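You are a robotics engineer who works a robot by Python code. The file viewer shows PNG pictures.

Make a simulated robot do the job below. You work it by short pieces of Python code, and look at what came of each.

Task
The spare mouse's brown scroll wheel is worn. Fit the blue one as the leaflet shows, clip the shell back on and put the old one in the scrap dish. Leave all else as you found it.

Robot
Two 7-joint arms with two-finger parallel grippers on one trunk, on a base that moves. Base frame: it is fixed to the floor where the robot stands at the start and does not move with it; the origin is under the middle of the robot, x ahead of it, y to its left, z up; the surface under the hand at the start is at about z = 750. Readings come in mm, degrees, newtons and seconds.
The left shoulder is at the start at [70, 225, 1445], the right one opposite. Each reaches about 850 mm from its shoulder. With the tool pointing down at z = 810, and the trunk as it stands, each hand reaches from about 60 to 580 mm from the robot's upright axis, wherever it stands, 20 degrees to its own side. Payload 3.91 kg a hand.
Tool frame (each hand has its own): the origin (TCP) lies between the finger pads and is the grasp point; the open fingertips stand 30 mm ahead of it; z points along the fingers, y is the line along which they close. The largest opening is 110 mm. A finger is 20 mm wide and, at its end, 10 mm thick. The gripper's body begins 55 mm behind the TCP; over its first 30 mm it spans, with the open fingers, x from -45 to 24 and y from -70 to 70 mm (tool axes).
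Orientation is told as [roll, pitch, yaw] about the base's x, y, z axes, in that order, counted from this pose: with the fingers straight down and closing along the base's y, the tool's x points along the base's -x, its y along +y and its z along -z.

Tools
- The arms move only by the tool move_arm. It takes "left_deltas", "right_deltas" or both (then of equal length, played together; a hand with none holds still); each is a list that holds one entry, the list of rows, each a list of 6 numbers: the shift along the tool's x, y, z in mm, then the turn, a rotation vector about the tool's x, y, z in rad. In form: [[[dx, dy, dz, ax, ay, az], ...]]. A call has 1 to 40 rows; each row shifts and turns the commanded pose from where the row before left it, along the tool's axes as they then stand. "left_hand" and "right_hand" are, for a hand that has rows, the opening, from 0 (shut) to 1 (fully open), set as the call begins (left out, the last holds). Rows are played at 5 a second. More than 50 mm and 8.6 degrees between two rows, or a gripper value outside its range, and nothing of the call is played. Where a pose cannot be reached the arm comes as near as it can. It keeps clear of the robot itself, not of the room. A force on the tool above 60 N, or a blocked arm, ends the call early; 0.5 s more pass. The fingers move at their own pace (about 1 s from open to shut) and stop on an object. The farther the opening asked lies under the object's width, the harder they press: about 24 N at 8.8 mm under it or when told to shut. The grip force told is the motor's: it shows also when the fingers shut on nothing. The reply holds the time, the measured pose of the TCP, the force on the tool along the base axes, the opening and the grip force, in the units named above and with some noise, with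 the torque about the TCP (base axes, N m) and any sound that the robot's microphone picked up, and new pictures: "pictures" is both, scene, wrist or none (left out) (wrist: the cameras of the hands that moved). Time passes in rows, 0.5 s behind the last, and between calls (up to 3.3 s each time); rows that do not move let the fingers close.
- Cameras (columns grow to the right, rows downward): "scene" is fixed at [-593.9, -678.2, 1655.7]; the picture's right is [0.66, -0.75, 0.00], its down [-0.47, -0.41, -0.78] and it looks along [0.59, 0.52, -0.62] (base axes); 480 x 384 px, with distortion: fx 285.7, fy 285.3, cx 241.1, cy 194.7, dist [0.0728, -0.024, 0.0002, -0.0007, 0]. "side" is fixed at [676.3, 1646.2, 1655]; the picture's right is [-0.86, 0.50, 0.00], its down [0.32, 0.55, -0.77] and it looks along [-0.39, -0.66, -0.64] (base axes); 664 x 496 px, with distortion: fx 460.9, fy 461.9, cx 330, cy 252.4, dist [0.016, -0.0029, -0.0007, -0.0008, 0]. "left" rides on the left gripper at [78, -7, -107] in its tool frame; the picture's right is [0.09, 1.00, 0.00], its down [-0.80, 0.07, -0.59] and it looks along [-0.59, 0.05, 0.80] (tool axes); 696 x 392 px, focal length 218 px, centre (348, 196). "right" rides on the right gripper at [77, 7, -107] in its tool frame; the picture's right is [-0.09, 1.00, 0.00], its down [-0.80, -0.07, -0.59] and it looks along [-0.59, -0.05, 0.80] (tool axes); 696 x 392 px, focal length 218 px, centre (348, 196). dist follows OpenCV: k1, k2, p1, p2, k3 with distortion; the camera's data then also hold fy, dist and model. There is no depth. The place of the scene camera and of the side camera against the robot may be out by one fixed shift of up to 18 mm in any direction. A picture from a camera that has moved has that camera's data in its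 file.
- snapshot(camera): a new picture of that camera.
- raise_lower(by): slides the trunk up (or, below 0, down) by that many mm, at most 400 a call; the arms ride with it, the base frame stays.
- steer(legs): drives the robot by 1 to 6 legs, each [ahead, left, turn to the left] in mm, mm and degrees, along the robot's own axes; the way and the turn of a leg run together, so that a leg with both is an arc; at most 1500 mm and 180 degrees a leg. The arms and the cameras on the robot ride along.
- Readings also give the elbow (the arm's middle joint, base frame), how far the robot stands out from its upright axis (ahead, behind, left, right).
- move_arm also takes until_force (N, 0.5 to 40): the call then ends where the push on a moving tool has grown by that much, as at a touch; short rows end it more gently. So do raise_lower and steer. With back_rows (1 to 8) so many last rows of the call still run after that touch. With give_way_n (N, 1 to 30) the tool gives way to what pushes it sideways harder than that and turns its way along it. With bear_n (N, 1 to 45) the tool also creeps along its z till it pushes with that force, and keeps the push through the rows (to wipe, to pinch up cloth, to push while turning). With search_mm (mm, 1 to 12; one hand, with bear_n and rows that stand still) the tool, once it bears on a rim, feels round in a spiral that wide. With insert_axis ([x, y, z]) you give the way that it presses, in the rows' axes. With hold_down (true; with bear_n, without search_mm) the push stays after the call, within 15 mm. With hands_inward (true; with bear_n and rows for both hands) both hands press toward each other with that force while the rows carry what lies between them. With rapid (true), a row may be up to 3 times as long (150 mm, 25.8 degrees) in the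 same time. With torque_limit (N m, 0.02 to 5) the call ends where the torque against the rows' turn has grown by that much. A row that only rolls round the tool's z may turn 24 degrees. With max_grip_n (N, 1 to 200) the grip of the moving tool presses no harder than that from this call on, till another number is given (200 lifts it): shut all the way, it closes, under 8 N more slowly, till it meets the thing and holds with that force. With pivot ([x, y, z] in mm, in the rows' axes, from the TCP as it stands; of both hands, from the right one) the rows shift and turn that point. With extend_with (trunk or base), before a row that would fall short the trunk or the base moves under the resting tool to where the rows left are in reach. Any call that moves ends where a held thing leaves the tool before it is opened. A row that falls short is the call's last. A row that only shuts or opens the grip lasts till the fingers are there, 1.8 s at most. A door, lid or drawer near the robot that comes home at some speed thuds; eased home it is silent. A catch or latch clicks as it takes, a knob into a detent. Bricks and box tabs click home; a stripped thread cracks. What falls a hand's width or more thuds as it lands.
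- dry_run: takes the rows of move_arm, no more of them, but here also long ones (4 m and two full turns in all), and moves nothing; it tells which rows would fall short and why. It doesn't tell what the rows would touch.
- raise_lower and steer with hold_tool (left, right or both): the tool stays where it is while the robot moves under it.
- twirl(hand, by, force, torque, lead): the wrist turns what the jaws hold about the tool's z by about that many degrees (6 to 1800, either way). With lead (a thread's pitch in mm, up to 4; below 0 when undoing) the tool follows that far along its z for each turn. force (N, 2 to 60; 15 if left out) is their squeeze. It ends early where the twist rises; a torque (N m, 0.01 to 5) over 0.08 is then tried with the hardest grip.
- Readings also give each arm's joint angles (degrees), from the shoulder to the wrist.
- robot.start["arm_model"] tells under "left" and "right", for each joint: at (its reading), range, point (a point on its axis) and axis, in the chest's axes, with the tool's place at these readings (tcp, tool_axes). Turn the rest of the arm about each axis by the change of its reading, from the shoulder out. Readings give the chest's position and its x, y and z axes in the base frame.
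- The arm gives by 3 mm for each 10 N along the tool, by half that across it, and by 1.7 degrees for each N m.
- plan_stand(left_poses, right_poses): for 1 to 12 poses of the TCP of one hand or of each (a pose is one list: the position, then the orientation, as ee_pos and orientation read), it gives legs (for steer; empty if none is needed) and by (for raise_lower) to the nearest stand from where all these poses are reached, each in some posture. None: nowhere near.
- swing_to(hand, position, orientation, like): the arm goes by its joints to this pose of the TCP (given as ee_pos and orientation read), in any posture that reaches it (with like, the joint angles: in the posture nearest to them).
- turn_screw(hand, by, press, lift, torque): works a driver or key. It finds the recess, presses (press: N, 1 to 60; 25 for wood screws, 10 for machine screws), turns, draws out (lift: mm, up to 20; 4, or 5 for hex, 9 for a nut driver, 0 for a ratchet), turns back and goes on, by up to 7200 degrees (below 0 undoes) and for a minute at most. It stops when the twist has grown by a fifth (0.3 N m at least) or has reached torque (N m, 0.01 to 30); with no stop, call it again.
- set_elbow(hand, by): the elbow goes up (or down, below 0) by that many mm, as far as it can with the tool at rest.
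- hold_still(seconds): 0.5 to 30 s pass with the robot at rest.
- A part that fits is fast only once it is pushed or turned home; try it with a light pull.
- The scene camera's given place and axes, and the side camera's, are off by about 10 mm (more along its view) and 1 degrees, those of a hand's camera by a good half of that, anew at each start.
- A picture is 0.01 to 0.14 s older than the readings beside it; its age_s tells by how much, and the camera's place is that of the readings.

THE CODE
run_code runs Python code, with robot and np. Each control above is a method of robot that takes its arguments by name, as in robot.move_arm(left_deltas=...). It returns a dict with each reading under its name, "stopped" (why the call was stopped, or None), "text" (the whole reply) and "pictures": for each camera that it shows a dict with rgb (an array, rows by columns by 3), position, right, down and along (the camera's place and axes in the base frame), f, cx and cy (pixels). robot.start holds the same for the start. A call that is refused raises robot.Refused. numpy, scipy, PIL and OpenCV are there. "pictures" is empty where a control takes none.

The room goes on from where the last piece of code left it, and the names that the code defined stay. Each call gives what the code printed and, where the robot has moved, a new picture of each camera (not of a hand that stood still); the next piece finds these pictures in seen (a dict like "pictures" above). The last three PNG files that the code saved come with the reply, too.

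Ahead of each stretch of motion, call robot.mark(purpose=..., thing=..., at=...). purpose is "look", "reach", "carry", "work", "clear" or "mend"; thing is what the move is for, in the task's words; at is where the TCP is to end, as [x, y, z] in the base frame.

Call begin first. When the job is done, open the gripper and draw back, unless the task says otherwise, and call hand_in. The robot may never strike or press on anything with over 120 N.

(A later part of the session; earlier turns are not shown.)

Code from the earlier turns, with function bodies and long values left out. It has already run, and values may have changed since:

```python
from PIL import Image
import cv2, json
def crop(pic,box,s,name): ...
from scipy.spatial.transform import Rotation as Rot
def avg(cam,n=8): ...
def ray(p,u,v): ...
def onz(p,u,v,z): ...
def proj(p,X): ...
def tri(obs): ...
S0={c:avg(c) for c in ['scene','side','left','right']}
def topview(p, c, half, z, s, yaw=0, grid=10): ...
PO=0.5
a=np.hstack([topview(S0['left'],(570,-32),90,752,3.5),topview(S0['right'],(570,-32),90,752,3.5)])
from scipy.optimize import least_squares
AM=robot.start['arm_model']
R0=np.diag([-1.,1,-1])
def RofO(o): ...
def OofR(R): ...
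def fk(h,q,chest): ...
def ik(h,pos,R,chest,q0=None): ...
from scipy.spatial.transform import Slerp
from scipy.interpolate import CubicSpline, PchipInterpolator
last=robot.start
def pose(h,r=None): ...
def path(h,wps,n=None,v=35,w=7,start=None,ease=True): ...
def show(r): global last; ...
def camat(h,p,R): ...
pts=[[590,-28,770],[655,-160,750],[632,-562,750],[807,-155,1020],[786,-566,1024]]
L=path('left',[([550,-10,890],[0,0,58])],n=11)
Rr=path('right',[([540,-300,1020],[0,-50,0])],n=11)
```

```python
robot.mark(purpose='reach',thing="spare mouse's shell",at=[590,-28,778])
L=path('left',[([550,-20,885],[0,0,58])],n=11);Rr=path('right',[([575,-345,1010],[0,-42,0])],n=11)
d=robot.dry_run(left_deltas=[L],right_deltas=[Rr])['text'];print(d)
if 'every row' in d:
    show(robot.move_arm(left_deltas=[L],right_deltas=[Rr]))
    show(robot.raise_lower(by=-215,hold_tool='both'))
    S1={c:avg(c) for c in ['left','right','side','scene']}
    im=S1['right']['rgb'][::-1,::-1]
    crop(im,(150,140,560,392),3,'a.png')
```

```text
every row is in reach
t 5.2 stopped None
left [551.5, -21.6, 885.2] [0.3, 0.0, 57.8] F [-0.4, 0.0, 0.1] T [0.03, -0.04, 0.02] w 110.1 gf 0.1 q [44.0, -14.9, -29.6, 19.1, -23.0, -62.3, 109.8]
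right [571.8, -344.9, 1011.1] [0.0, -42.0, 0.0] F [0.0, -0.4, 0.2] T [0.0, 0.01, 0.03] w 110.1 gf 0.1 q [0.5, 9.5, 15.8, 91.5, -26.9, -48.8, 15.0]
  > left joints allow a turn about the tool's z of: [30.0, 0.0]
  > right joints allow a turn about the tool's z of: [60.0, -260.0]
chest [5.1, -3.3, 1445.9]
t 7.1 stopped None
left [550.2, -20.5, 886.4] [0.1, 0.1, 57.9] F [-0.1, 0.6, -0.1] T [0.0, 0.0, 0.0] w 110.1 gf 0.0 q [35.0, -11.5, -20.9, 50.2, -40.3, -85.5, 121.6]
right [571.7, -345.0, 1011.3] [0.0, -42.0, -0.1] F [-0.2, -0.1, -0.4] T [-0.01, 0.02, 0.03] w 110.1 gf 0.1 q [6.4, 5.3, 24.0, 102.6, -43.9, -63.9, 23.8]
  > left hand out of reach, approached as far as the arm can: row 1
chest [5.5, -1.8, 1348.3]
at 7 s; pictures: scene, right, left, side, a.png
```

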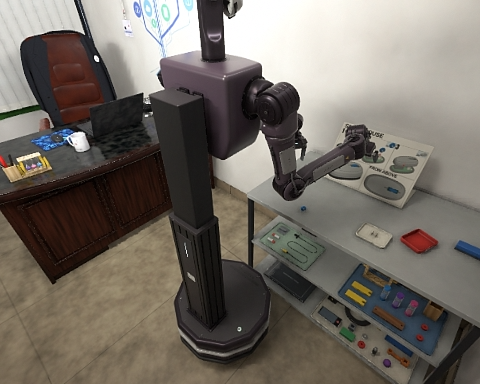

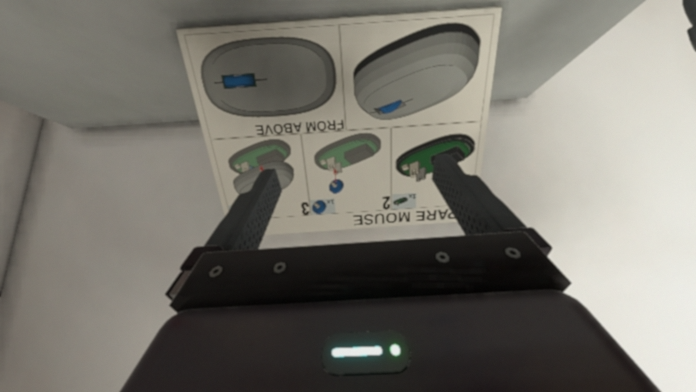

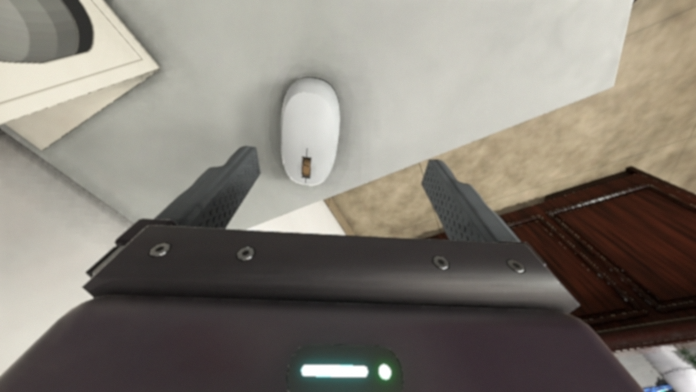

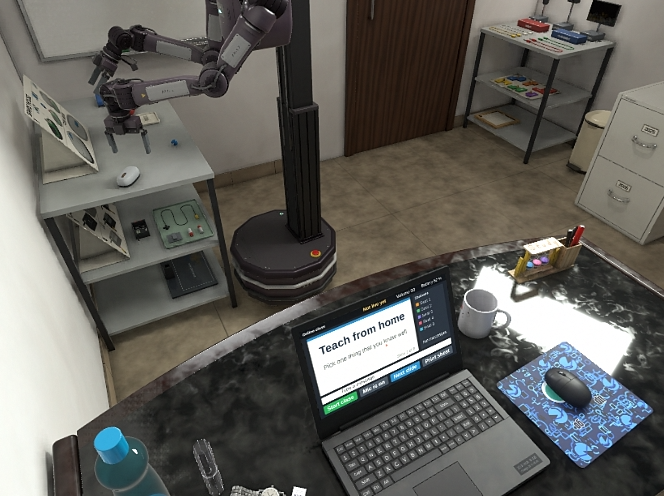

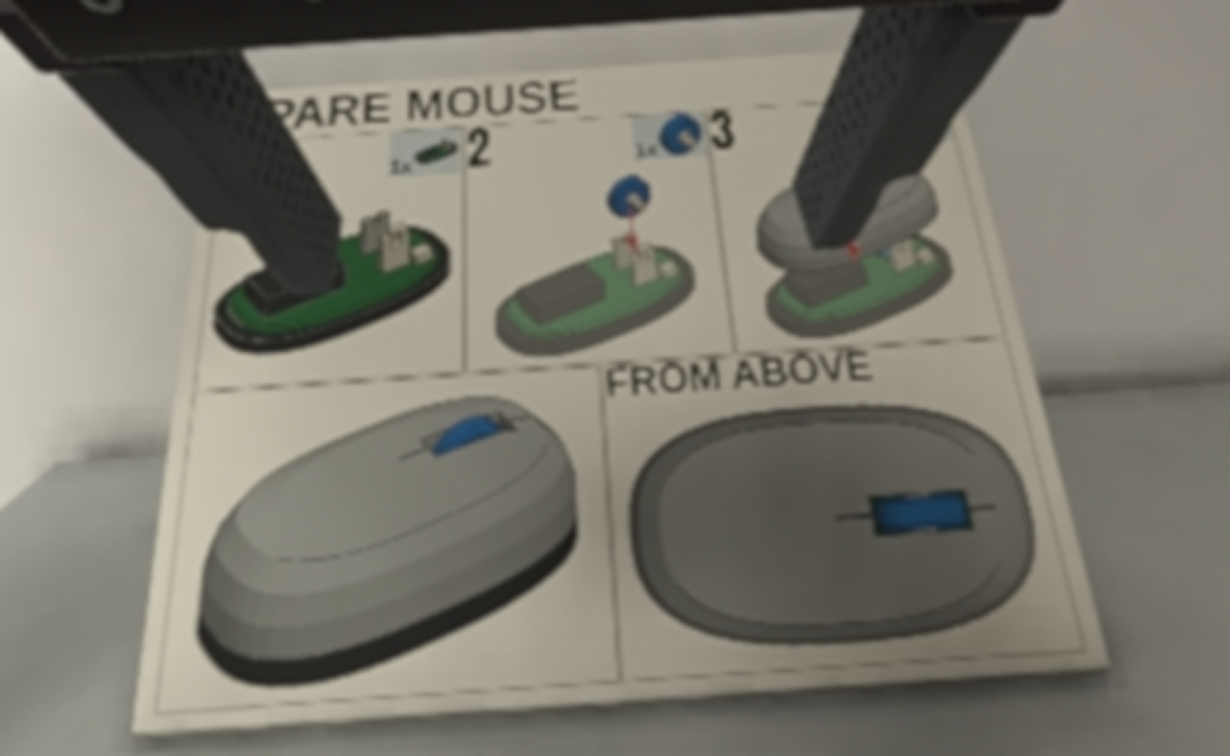

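```python
print(last['text'])
crop(S1['right']['rgb'][::-1,::-1],(260,170,400,270),9,'a.png')
crop(S1['left'],(255,60,365,200),7,'b.png')
a=np.hstack([topview(S1['left'],(590,-28),70,750,5,yaw=58),topview(S1['left'],(590,-28),70,786,5,yaw=58)])
Image.fromarray(a).save('c.png')
for yaw in [58,-122]:
    L=path('left',[([590,-28,780],[0,0,yaw])],n=10 if yaw>0 else 30)
    print(robot.dry_run(left_deltas=[L])['text'])
```

```text
time: 7.1
left_ee_pos: [550.2, -20.5, 886.4]
left_orientation: [0.1, 0.1, 57.9]
left_wrist_force: [-0.1, 0.6, -0.1]
left_wrist_torque: [0.0, 0.0, 0.0]
left_grip_width: 110.1
left_finger_force: 0.0
left_joint angles: [35.0, -11.5, -20.9, 50.2, -40.3, -85.5, 121.6]
left_elbow: [252.4, 156.7, 1123.3]
left hand out of reach, approached as far as the arm can: row 1
right_ee_pos: [571.7, -345.0, 1011.3]
right_orientation: [0.0, -42.0, -0.1]
right_wrist_force: [-0.2, -0.1, -0.4]
right_wrist_torque: [-0.01, 0.02, 0.03]
right_grip_width: 110.1
right_finger_force: 0.1
right_joint angles: [6.4, 5.3, 24.0, 102.6, -43.9, -63.9, 23.8]
right_elbow: [122.0, -263.8, 1054.3]
trunk travel left (down, up): [-843.0, 97.0]
robot x, y, heading: [4.4, 1.4, 0.0]
stands out: [616.0, 265.0, 288.0, 426.0]
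chest position: [5.5, -1.8, 1348.3]
chest axes: [[1.0, 0.0, -0.004], [0.0, 1.0, 0.0014], [0.004, -0.0014, 1.0]]
left hand would fall short: row 7, 8, 9, 10 (row 7: the arm would meet the robot's body; short by 13.0 mm and 0.0 degrees; the last pose is in reach with the trunk moved by -200.0 mm; with extend_with the robot looks for a place from which the rows are in reach)
left hand would fall short: row 18, 19, 20, 21, 22, 23, 24, 25, 26, 27, 28, 30 (row 18: the arm would meet the robot's body; short by 4.0 mm and 6.0 degrees; the last pose is in reach with the trunk moved by -200.0 mm; with extend_with the robot looks for a place from which the rows are in reach)
at 7 s; pictures: scene, side, a.png, b.png, c.png
```

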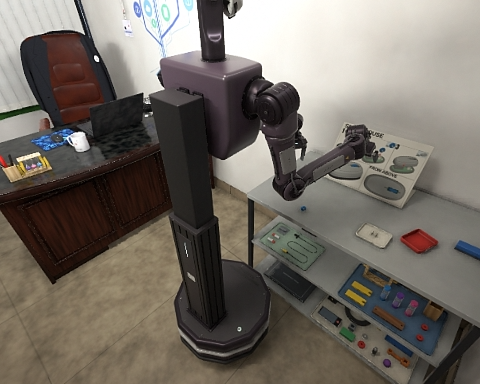

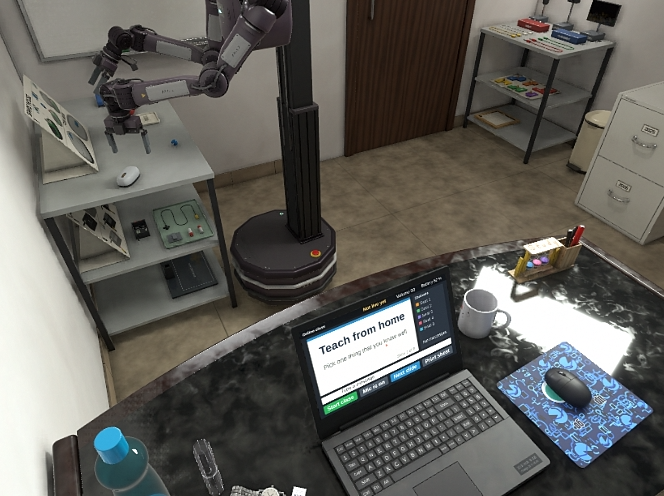

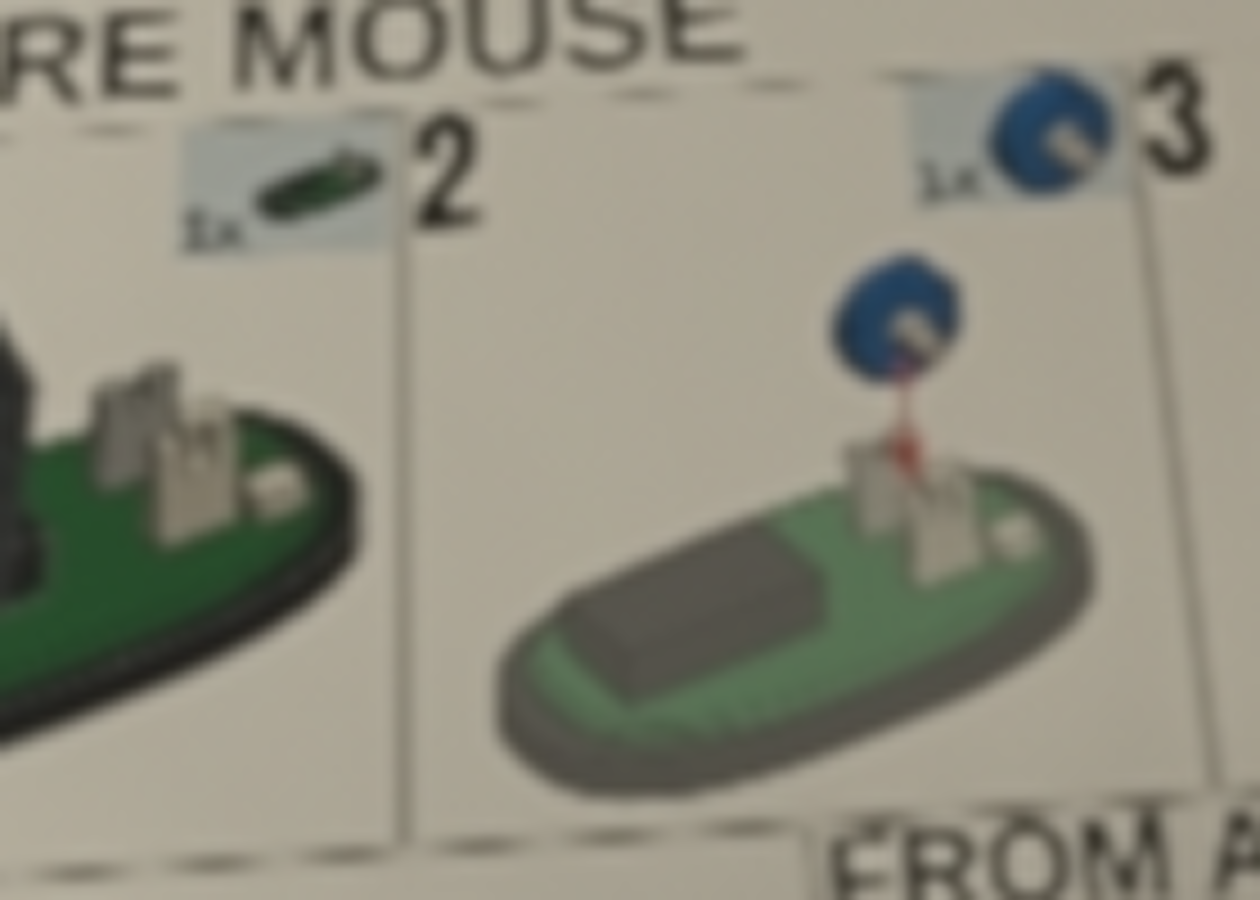

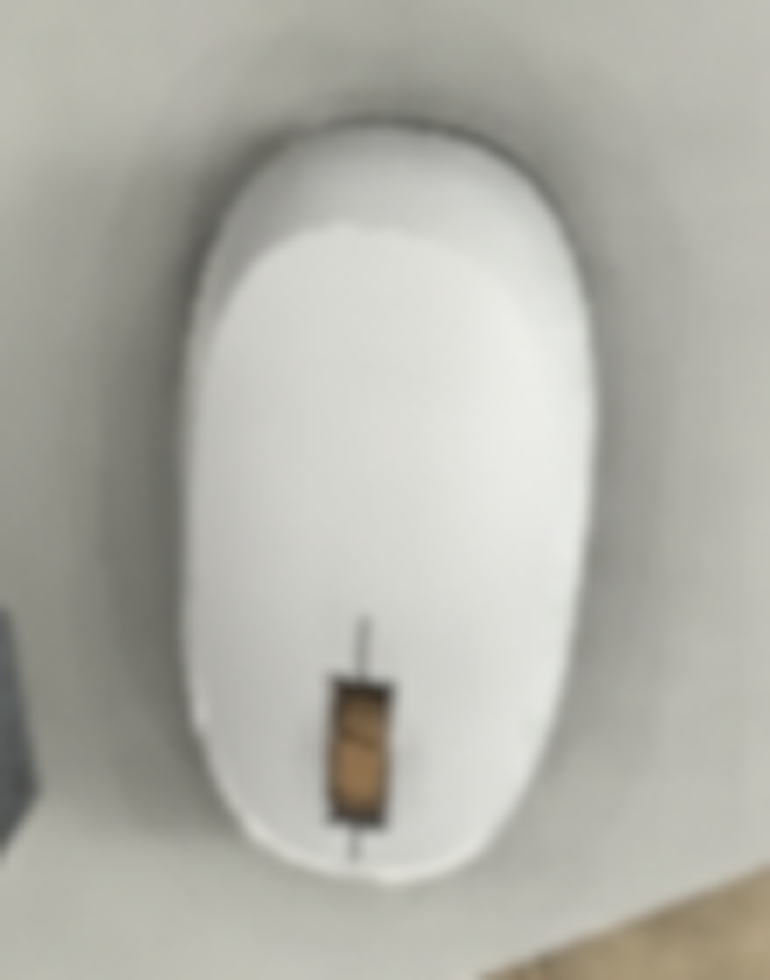

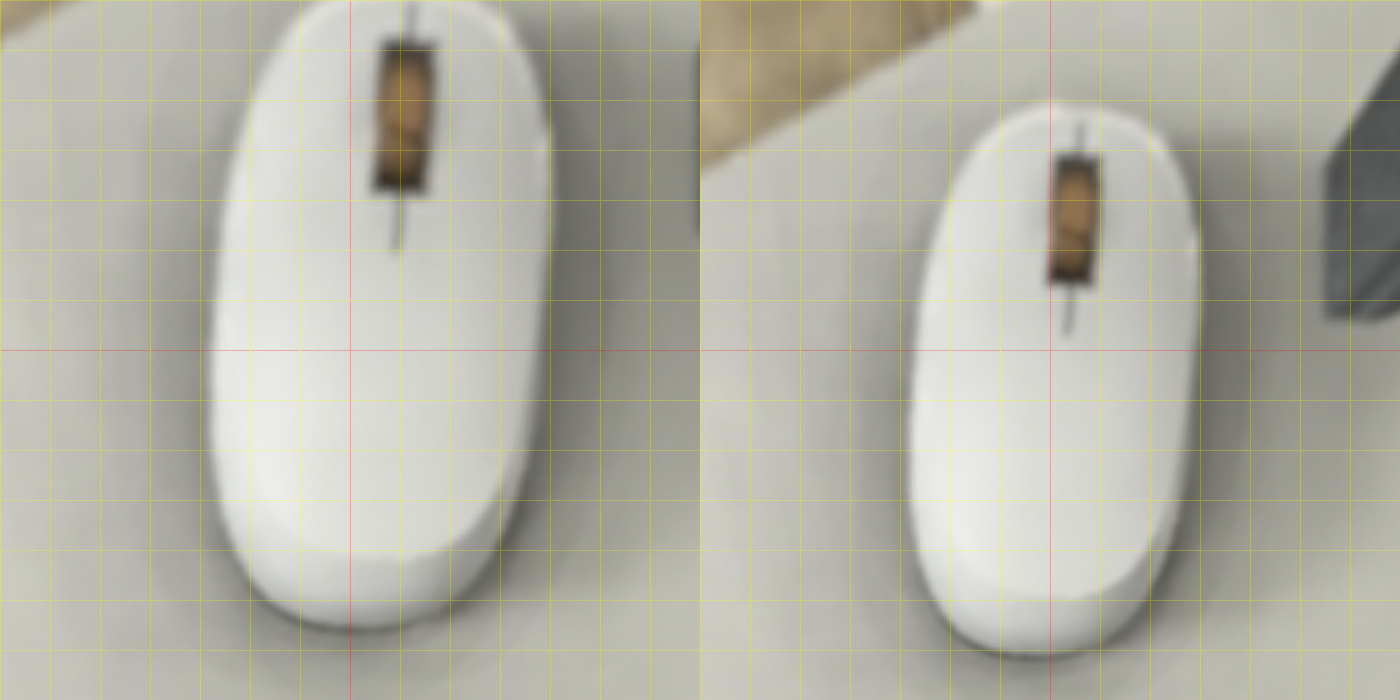

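```python
def dr(h,wps,**k):
    rows=path(h,wps,**k)
    t=robot.dry_run(**{h+'_deltas':[rows]})['text']
    return len(rows),t[:170]
for z in [840,880,920,960,1000,1040]:
    print('left',z,dr('left',[([592,-31,z],[0,0,55])]))
for z in [840,880,920,960,1000]:
    for yaw in [55,-35]:
        print('right',z,yaw,dr('right',[([500,-200,z+20],[0,0,yaw/2]),([606,-10,z],[0,0,yaw])],v=48,w=8))
crop(S0['left'],(200,135,280,215),12,'a.png')
crop(S0['left'],(405,145,485,225),12,'b.png')
```

```text
left 840 (3, "left hand would fall short: row 3 (row 3: the arm would meet the robot's body; short by 10.0 mm and 0.0 degrees; the last pose is in reach with the trunk moved by -50.0 m")
left 880 (2, 'every row is in reach')
left 920 (2, 'every row is in reach')
left 960 (4, 'every row is in reach')
left 1000 (5, 'every row is in reach')
left 1040 (6, 'every row is in reach')
right 840 55 (14, 'right hand would fall short: row 10, 11, 12, 13, 14 (row 10: the arm would meet the other arm; short by 28.0 mm and 4.0 degrees; the last pose is in reach with the trunk ')
right 840 -35 (13, 'right hand would fall short: row 9, 10, 11, 12, 13 (row 9: the arm would meet the other arm; short by 24.0 mm and 2.0 degrees; the last pose is in reach with the trunk mo')
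right 880 55 (14, 'right hand would fall short: row 10, 11, 12, 13, 14 (row 10: the arm would meet the other arm; short by 8.0 mm and 1.0 degrees; the last pose is in reach with the trunk m')
right 880 -35 (13, 'right hand would fall short: row 9, 10, 11, 12, 13 (row 9: the arm would meet the other arm; short by 5.0 mm and 0.0 degrees; the last pose is in reach with the trunk mov')
right 920 55 (14, 'right hand would fall short: row 12, 13, 14 (row 12: the arm would meet the other arm; short by 41.0 mm and 4.0 degrees; the last pose is in reach with the trunk moved by')
right 920 -35 (13, 'right hand would fall short: row 10, 11, 12, 13 (row 10: the arm would meet the other arm; short by 18.0 mm and 1.0 degrees; the last pose is in reach with the trunk move')
right 960 55 (14, 'right hand would fall short: row 11, 12, 13, 14 (row 11: the arm would meet the other arm; short by 6.0 mm and 1.0 degrees; the last pose is in reach with the trunk moved')
right 960 -35 (13, "right hand would fall short: row 10, 11, 12, 13 (row 10: the arm would meet the robot's body; short by 33.0 mm and 3.0 degrees; the last pose is in reach with the trunk m")
right 1000 55 (14, 'right hand would fall short: row 11, 12, 13, 14 (row 11: the arm would meet the other arm; short by 6.0 mm and 1.0 degrees; the last pose is in reach with the trunk moved')
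right 1000 -35 (13, 'right hand would fall short: row 10, 11, 12, 13 (row 10: the arm would meet the other arm; short by 34.0 mm and 3.0 degrees; the last pose is in reach with the trunk move')
at 7 s; pictures: scene, side, a.png, b.png
```

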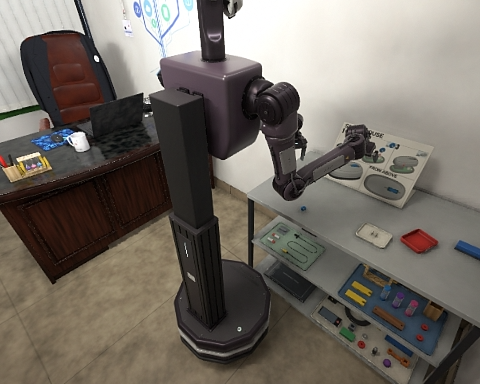

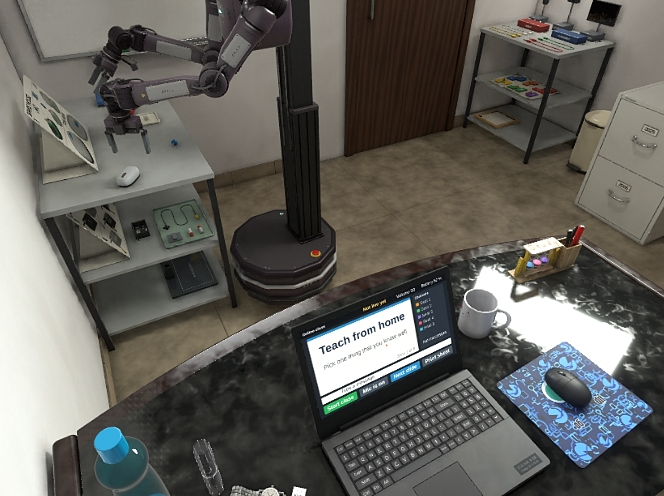

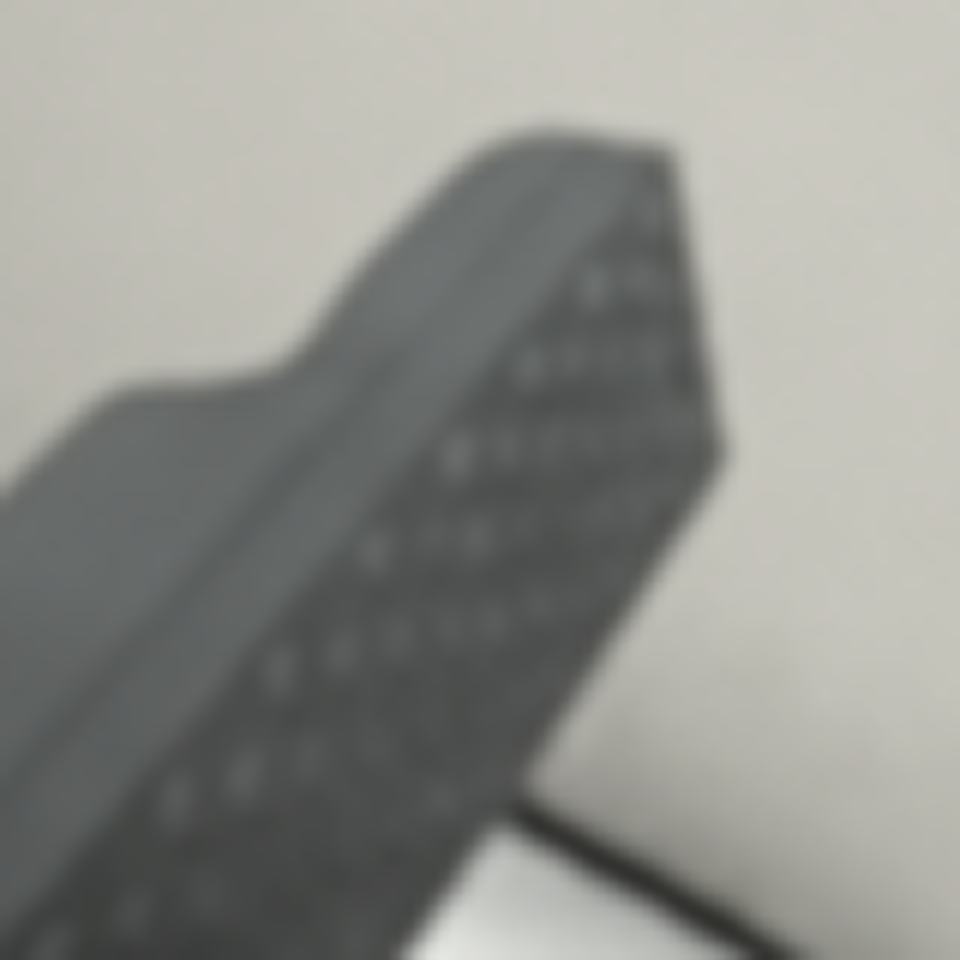

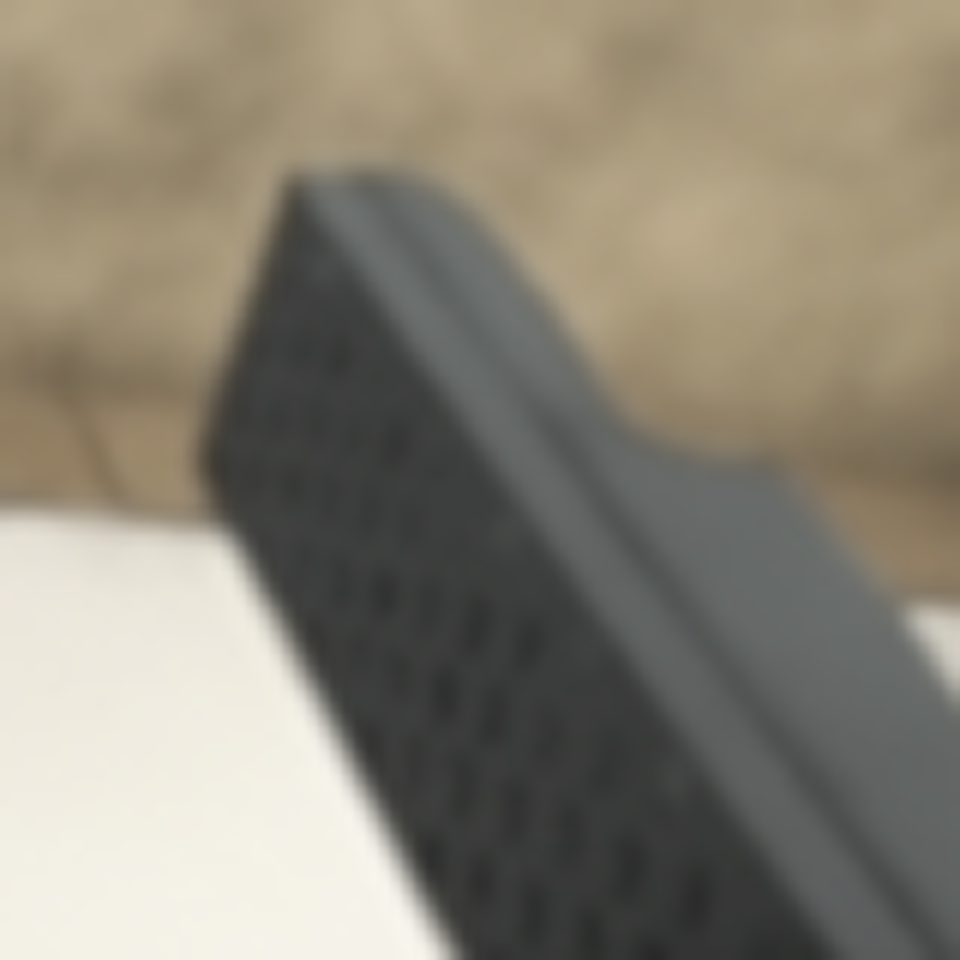

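```python
crop(S0['right'],(220,155,300,235),12,'a.png')
crop(S0['right'],(415,140,495,220),12,'b.png')
def toolcam(h,p,r):
    p0,Ra=pose(h,r)
    return Ra.T@(p['position']-p0),Ra.T@np.stack([p['right'],p['down'],p['along']],1)
for h in ['left','right']:
    for p,r in [(robot.start['pictures'][h],robot.start),(S1[h],last)]:
        t,Rc=toolcam(h,p,r);print(h,t.round(2),Rc.T.round(4).tolist())
    c=dict(position=t,right=Rc[:,0],down=Rc[:,1],along=Rc[:,2],f=217.9,cx=348,cy=196)
    print(proj(c,[[10,-55,30],[-10,-55,30],[10,55,30],[-10,55,30]]).round(1).tolist())
```

```text
left [  77.09   -8.6  -107.77] [[0.0895, 0.996, 0.0007], [-0.8009, 0.0724, -0.5943], [-0.592, 0.0526, 0.8042]]
left [  78.46   -8.07 -106.38] [[0.0887, 0.996, 0.0007], [-0.7998, 0.0717, -0.596], [-0.5937, 0.0525, 0.803]]
[[270.2, 151.9], [273.6, 177.0], [428.7, 164.8], [420.6, 188.1]]
right [  78.9    7.9 -106.5] [[-0.0888, 0.996, -0.0015], [-0.8012, -0.0724, -0.594], [-0.5917, -0.0516, 0.8045]]
right [  78.11    6.97 -106.66] [[-0.0862, 0.9962, -0.0004], [-0.7997, -0.0695, -0.5964], [-0.5942, -0.0511, 0.8028]]
[[268.5, 163.7], [276.5, 187.1], [427.1, 151.2], [423.6, 176.4]]
at 7 s; pictures: a.png, b.png
```

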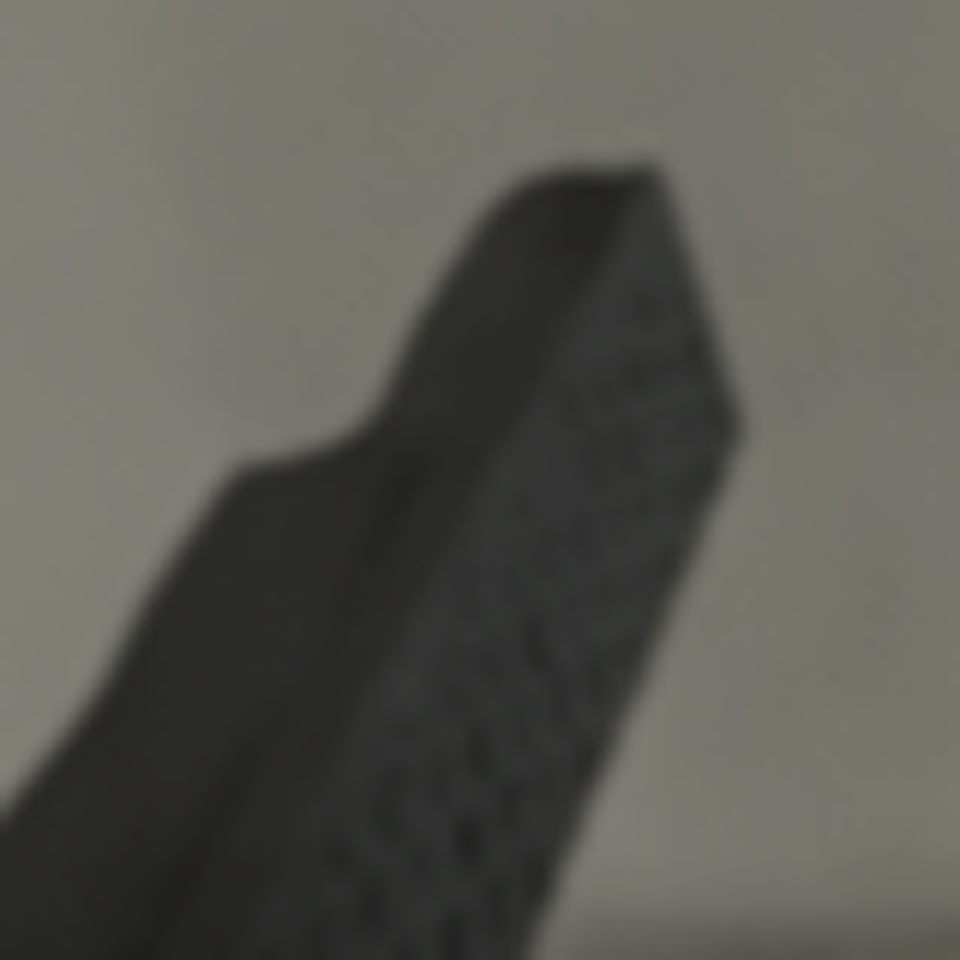

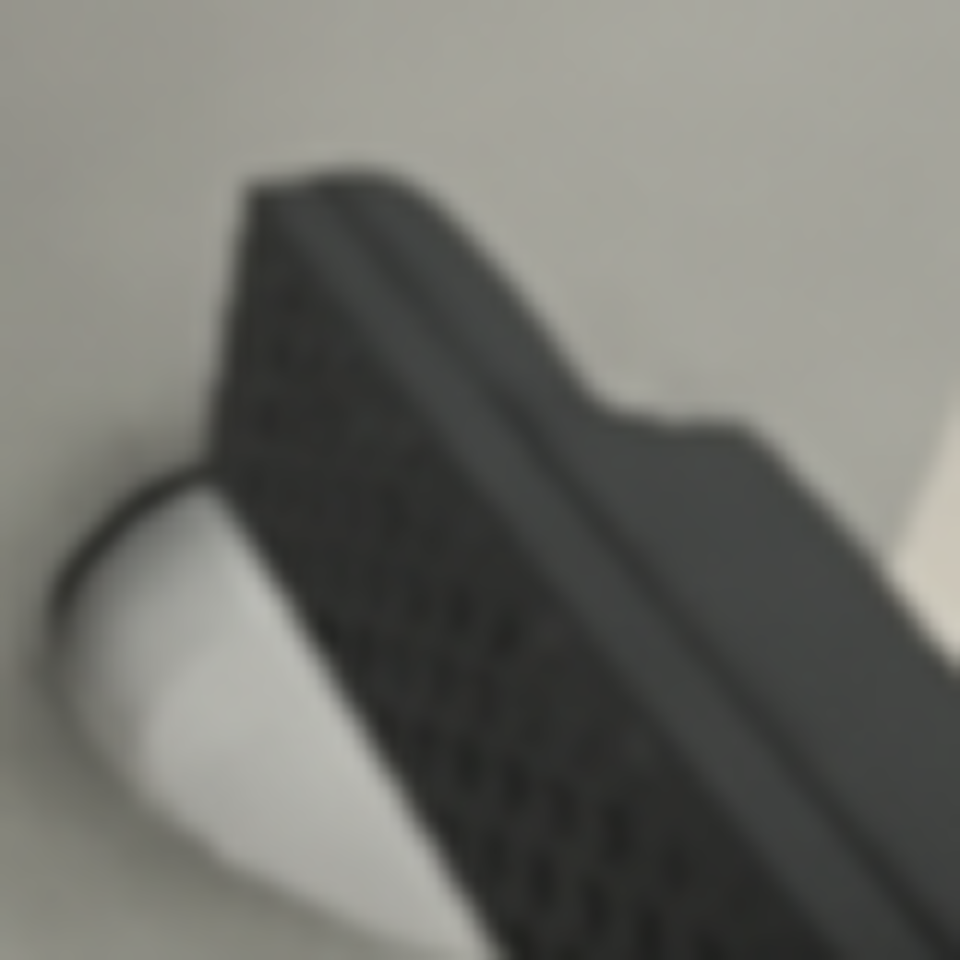

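```python
for i in range(3):
    p=robot.snapshot(camera='left')['pictures']['left'];print(p['position'],p['along'])
NOM={'left':(np.array([78.,-7.4,-107.]),np.array([[0.0885,0.996,0.0],[-0.8004,0.0715,-0.5951],[-0.593,0.0525,0.8036]]).T),
     'right':(np.array([77.8,7.2,-106.8]),np.array([[-0.0880,0.996,0.0],[-0.8004,-0.0712,-0.5951],[-0.593,-0.0520,0.8036]]).T)}
for h in NOM:
    U,_,Vt=np.linalg.svd(NOM[h][1]);NOM[h]=(NOM[h][0],U@Vt)
crop(S0['left'],(130,230,550,290),3,'a.png');crop(S0['right'],(130,230,550,290),3,'b.png')
def ringc(p,u,v,r=7):
    g=p['f32'].mean(2);s=8
    c=cv2.resize(g[v-12:v+12,u-14:u+14],None,fx=s,fy=s,interpolation=cv2.INTER_CUBIC)
    bg=np.median(c);m=(c>bg+0.35*(c.max()-bg)).astype(np.uint8)
    pts=cv2.findNonZero(m);hull=cv2.convexHull(pts);M=cv2.moments(hull)
    return u-14+(M['m10']/M['m00']+.5)/s,v-12+(M['m01']/M['m00']+.5)/s
SC={'left':[ringc(S0['left'],*a) for a in [(160,250),(246,254),(441,262),(516,266)]],
    'right':[ringc(S0['right'],*a) for a in [(216,271),(280,267),(443,258),(513,253)]]}
print(SC)
```

```text
[515.6 -91.2 992.9] [ 0.2691  0.5304 -0.8039]
[515.6 -91.2 992.9] [ 0.2691  0.5304 -0.8039]
[515.6 -91.2 992.9] [ 0.2691  0.5304 -0.8039]
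{'left': [(160.09141497280274, 253.96522211088845), (246.53470421393843, 258.0186318206375), (442.55243153443416, 267.233479326084), (517.5655427506466, 270.4842632739997)], 'right': [(215.59916547353907, 271.5831444214657), (279.7291899888054, 267.30033583879737), (445.16288800092656, 261.91844741718785), (515.7191958006831, 257.4028405666064)]}
at 7 s; pictures: a.png, b.png
```

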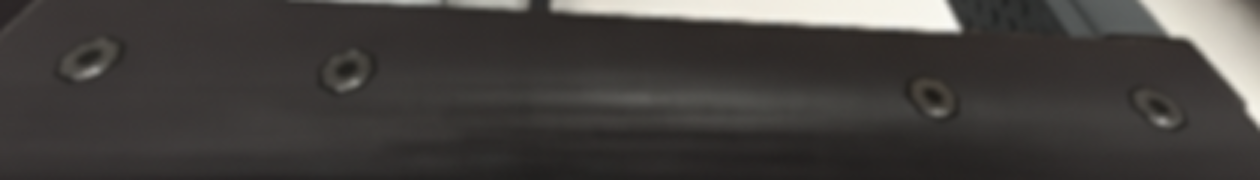

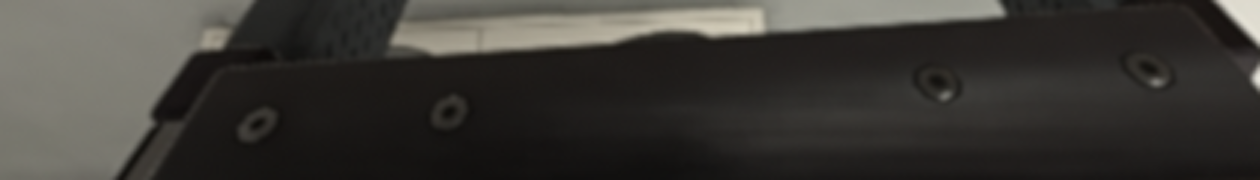

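```python
SC={'left':[(160.0,250.0),(245.7,253.7),(440.7,262.3),(516.0,265.7)],'right':[(215.7,271.3),(279.7,267.3),(442.7,257.3),(512.7,253.0)]}
FT={'left':[(256.25,147.2),(260.7,173.3),(429.0,159.5),(421.4,183.75)],'right':[(275.0,168.4),(282.1,190.8),(435.6,155.2),(432.5,179.6)]}
ED={'left':[(-1,200+520/12,135+785/12),(1,405+450/12,145+955/12)],'right':[(-1,220+528/12,155+950/12),(1,415+500/12,140+952/12)]}
FT3=np.array([[10,-55,30],[-10,-55,30],[10,55,30],[-10,55,30]],float)
def mk(t,Rc): return dict(position=t,right=Rc[:,0],down=Rc[:,1],along=Rc[:,2],f=217.9,cx=348,cy=196)
def camx(h,x): return NOM[h][0]+x[:3],Rot.from_rotvec(x[3:6]).as_matrix()@NOM[h][1]
def res(x,full=False):
    r=[];xs,y1,y2,zs=x[12:16]
    S3=[[xs,-y2,zs],[xs,-y1,zs],[xs,y1,zs],[xs,y2,zs]]
    for i,h in enumerate(['left','right']):
        xx=x[6*i:6*i+6];c=mk(*camx(h,xx))
        r+=list(((proj(c,FT3)-FT[h])/0.4).ravel());r+=list(((proj(c,S3)-SC[h])/0.4).ravel())
        for s,u,v in ED[h]:
            a,b=proj(c,[[-10,55*s,30],[-10,55*s,-20]]);d=(b-a)/np.linalg.norm(b-a)
            r.append((d[0]*(v-a[1])-d[1]*(u-a[0]))/0.5)
        r+=list(xx[:3]/4)+list(xx[3:]/np.radians(.45))
    return np.array(r)
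s=least_squares(res,np.r_[np.zeros(12),24,32,57,-60]);print(s.x[:3].round(2),np.degrees(s.x[3:6]).round(2),s.x[6:9].round(2),np.degrees(s.x[9:12]).round(2),s.x[12:].round(2));print(s.fun.round(1))
print(np.sqrt(np.diag(np.linalg.inv(s.jac.T@s.jac))).round(3))
CAL={'left':s.x[:6].copy(),'right':s.x[6:12].copy()}
def tcp_of(h,p):
    Rw=np.stack([p['right'],p['down'],p['along']],1);U,_,Vt=np.linalg.svd(Rw);Rw=U@Vt
    Rt=Rw@NOM[h][1].T;return p['position']-Rt@NOM[h][0],Rt
def fix(h,p):
    pt,Rt=tcp_of(h,p);t,Rc=camx(h,CAL[h]);q=dict(p);q.update(mk(pt+Rt@t,Rt@Rc));q['tcp']=pt;q['Rt']=Rt;return q
l1=fix('left',S1['left']);print(l1['tcp'],OofR(l1['Rt']))
a=np.hstack([topview(l1,(590,-28),70,750,5,yaw=55),topview(l1,(590,-28),70,786,5,yaw=55)])
Image.fromarray(a).save('c.png')
```

```text
[-9.66  4.5   9.19] [-0.27  0.68  0.65] [ 0.5  -6.18  3.15] [-0.41  0.43 -0.01] [ 25.04  23.82  43.41 -63.64]
[-1.2 -2.3  0.3  2.3  1.1 -2.9 -1.1  1.5  0.4 -0.6 -0.1 -0.1  0.   0.4
  0.2  0.4  1.6 -1.8 -2.4  1.1  2.3 -0.6  1.5  1.5 -0.7 -1.5  0.7  1.6
  1.3 -1.8 -1.3  0.7  0.2 -0.3 -0.3 -0.  -0.4  0.1  0.5  0.1  1.3 -1.6
  0.1 -1.5  0.8 -0.9  1.  -0. ]
[5.630e-01 2.500e-01 4.010e-01 1.000e-03 5.000e-03 2.000e-03 5.890e-01
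 1.900e-01 4.450e-01 1.000e-03 5.000e-03 2.000e-03 2.024e+00 9.890e-01
 1.798e+00 1.540e+00]
[550.59990216 -21.17159059 885.85426807] [7.88870406e-02 4.11718509e-02 5.79121311e+01]
at 7 s; pictures: c.png
```

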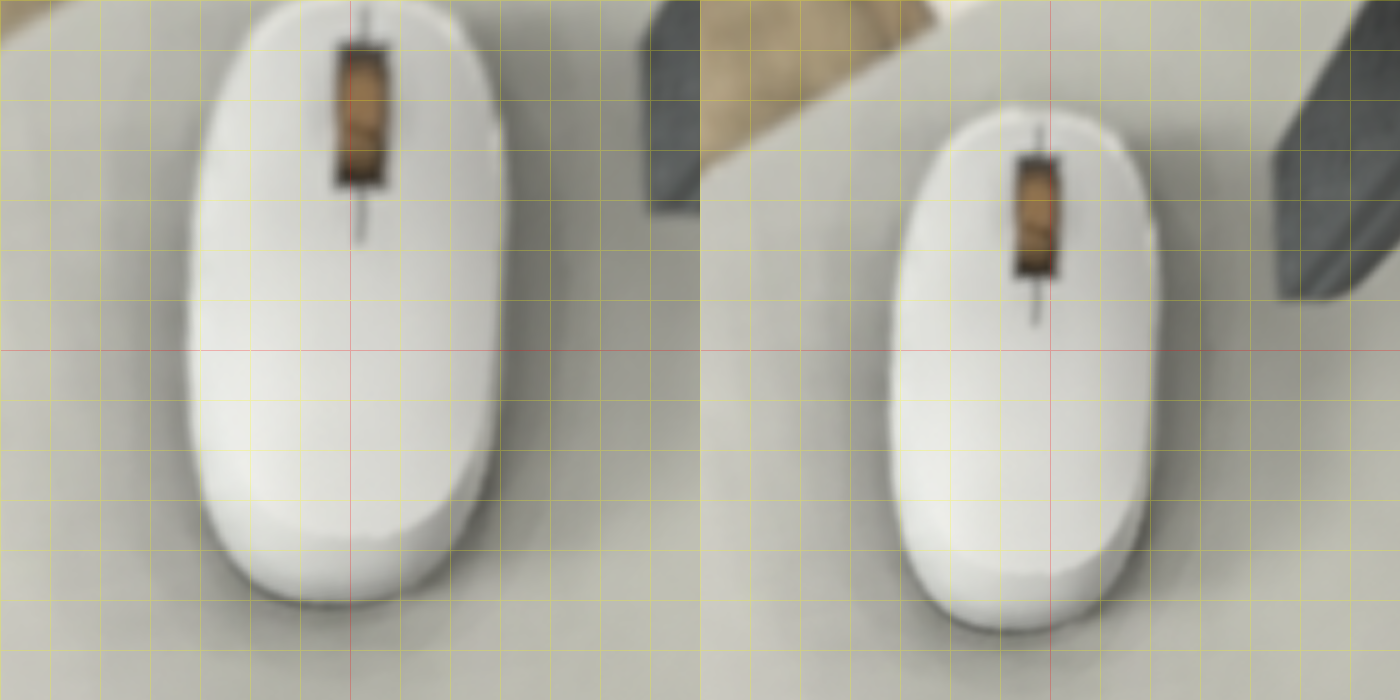

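```python
robot.mark(purpose='reach',thing="spare mouse's shell",at=[588.5,-26,788])
L=path('left',[([588.5,-25.8,895],[0,0,54.5])],n=3,start=(l1['tcp'],l1['Rt']))
show(robot.move_arm(left_deltas=[L],left_hand=0.8))
l2=fix('left',avg('left',4))
show(robot.raise_lower(by=-68))
l3=fix('left',avg('left'));print(l2['tcp'],l3['tcp'],OofR(l3['Rt']))
a=np.hstack([topview(l3,(588.5,-25.8),70,750,5,yaw=54.5),topview(l3,(588.5,-25.8),70,786,5,yaw=54.5)])
Image.fromarray(a).save('c.png')
crop(l3,(250,40,450,240),5,'a.png')
```

```text
t 8.8 stopped None
left [588.4, -26.0, 894.8] [0.1, 0.0, 54.6] F [0.6, -0.5, -0.1] T [0.03, -0.01, -0.04] w 88.0 gf 0.0 q [44.9, -13.4, -20.9, 36.1, -36.2, -80.4, 114.4]
right [571.5, -345.0, 1010.6] [0.0, -42.0, 0.0] F [-1.0, -0.4, -0.2] T [-0.03, -0.01, -0.03] w 110.1 gf 0.2 q [6.3, 5.3, 23.9, 102.6, -43.9, -63.8, 23.7]
  > left joints allow a turn about the tool's z of: [310.0, -20.0]
chest [5.6, -1.8, 1348.3]
t 10.2 stopped None
left [587.7, -24.7, 827.6] [0.0, 0.1, 54.7] F [-0.3, -0.6, -0.7] T [-0.01, 0.0, 0.01] w 88.0 gf 0.1 q [44.9, -13.4, -20.6, 36.6, -36.9, -80.8, 115.0]
right [571.7, -345.5, 942.8] [0.1, -42.0, -0.1] F [0.3, -0.7, -0.2] T [-0.01, -0.02, 0.01] w 110.1 gf 0.1 q [6.7, 5.0, 24.4, 102.7, -44.4, -64.2, 23.7]
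chest [5.8, -1.5, 1279.5]
[587.0683244  -25.32482001 895.77505113] [586.64731527 -25.00751637 827.26880574] [ 8.61991303e-02 -4.22538514e-02  5.47003113e+01]
at 10 s; pictures: scene, right, left, side, c.png, a.png
```

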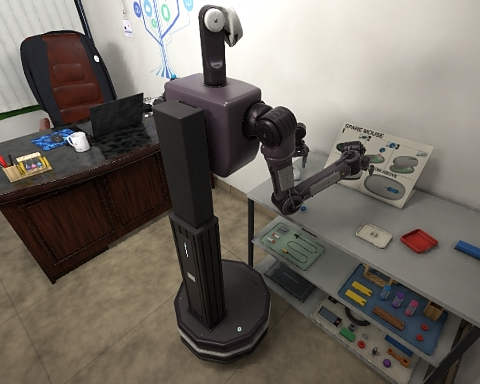

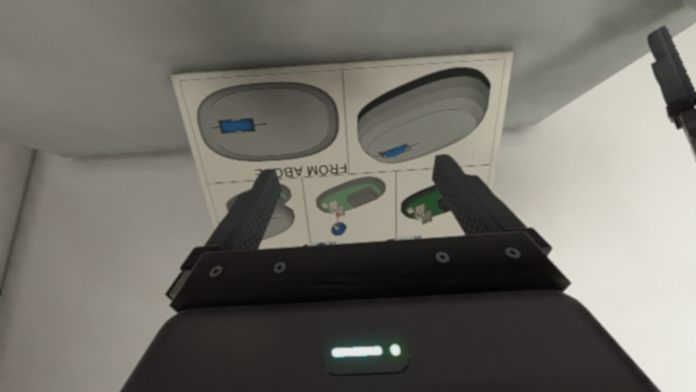

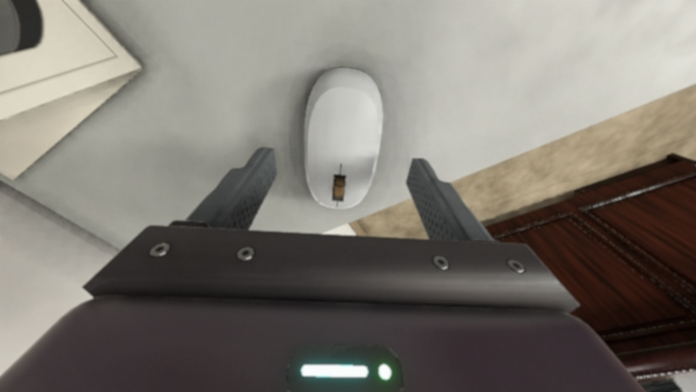

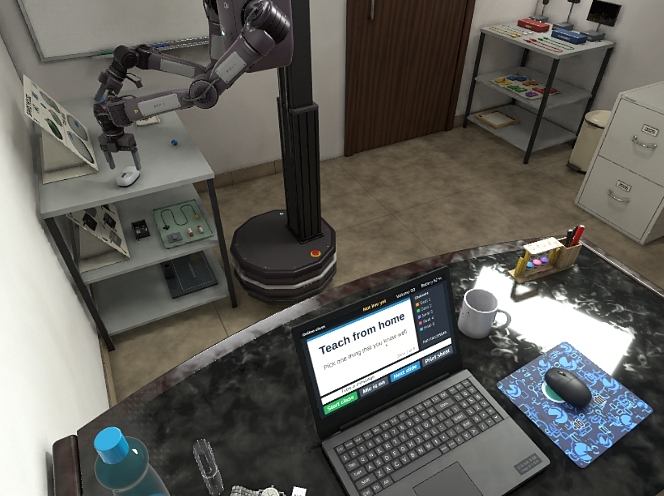

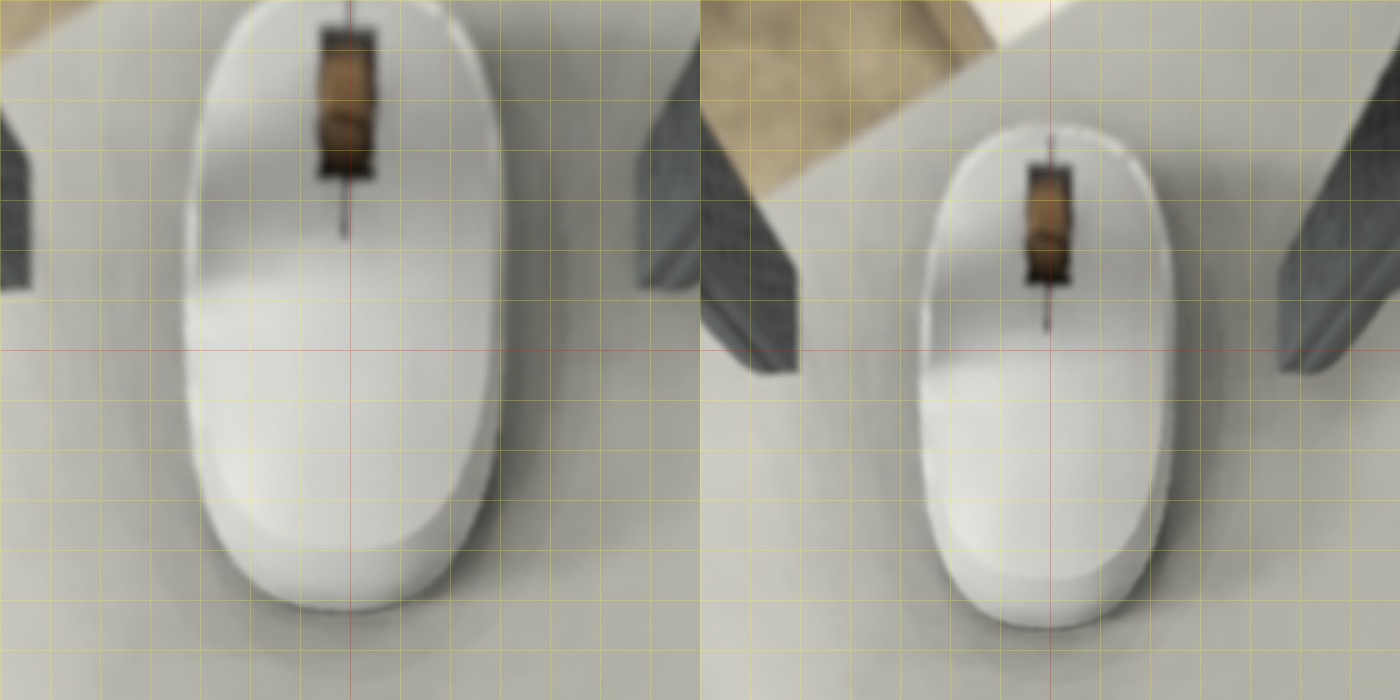

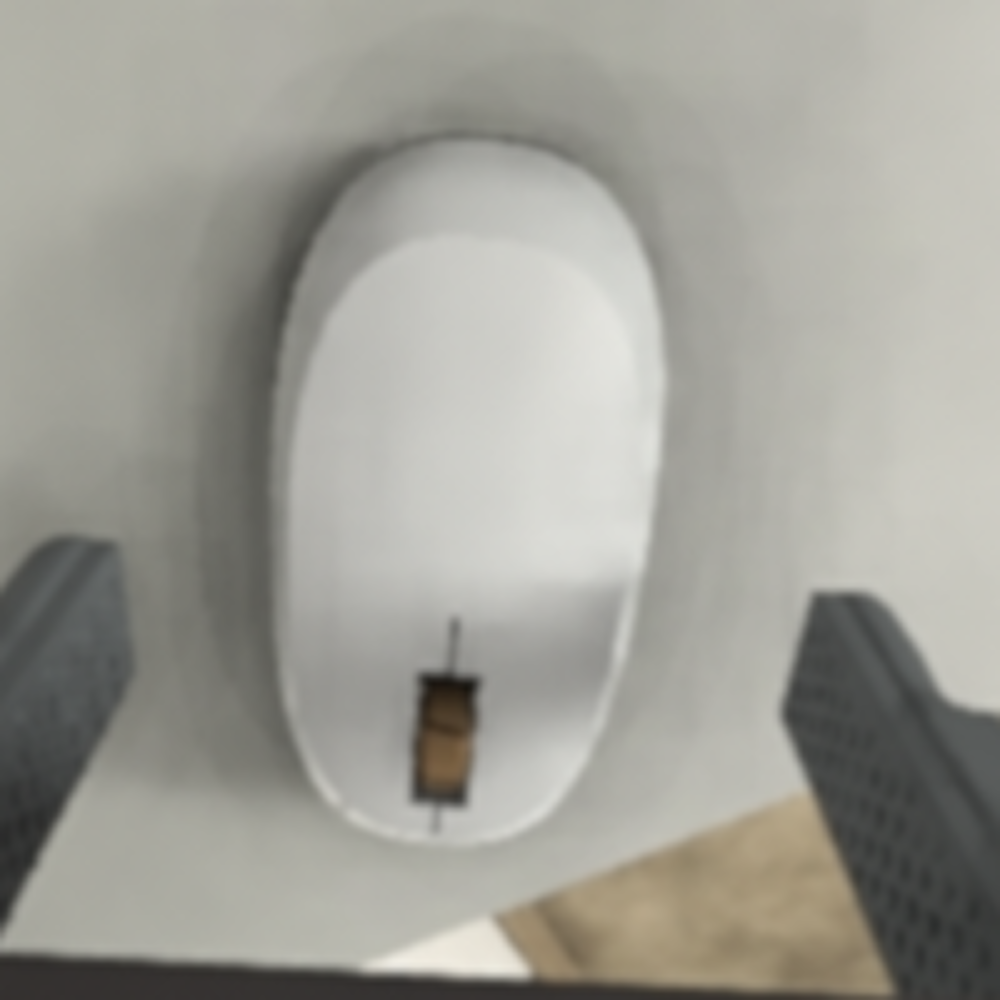

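```python
def grid_crop(p,box,s,step=5):
    x0,y0,x1,y1=box
    c=cv2.resize(np.ascontiguousarray(p['rgb'][y0:y1,x0:x1]),None,fx=s,fy=s,interpolation=cv2.INTER_CUBIC)
    return c
cs=[]
for p in [l1,l2,l3]:
    uv=proj(p,[588.5+25*np.cos(np.radians(54.5)),-25.8+25*np.sin(np.radians(54.5)),783])[0].astype(int)
    box=(uv[0]-12,uv[1]-30,uv[0]+12,uv[1]+30);print(box);cs.append(grid_crop(p,box,16))
Image.fromarray(np.hstack(cs)).save('a.png')
cs=[]
for p in [l1,l2,l3]:
    uv=proj(p,onz(l3,142,69,751))[0].astype(int)
    box=(uv[0]-24,uv[1]-16,uv[0]+8,uv[1]+16);print(box);cs.append(grid_crop(p,box,12))
Image.fromarray(np.hstack(cs)).save('b.png')
r2=fix('right',avg('right'))
crop(r2['rgb'][::-1,::-1],(190,140,510,340),4,'c.png')
```

```text
(np.int64(294), np.int64(136), np.int64(318), np.int64(196))
(np.int64(329), np.int64(120), np.int64(353), np.int64(180))
(np.int64(326), np.int64(156), np.int64(350), np.int64(216))
(np.int64(136), np.int64(53), np.int64(168), np.int64(85))
(np.int64(173), np.int64(45), np.int64(205), np.int64(77))
(np.int64(118), np.int64(52), np.int64(150), np.int64(84))
at 10 s; pictures: a.png, b.png, c.png
```

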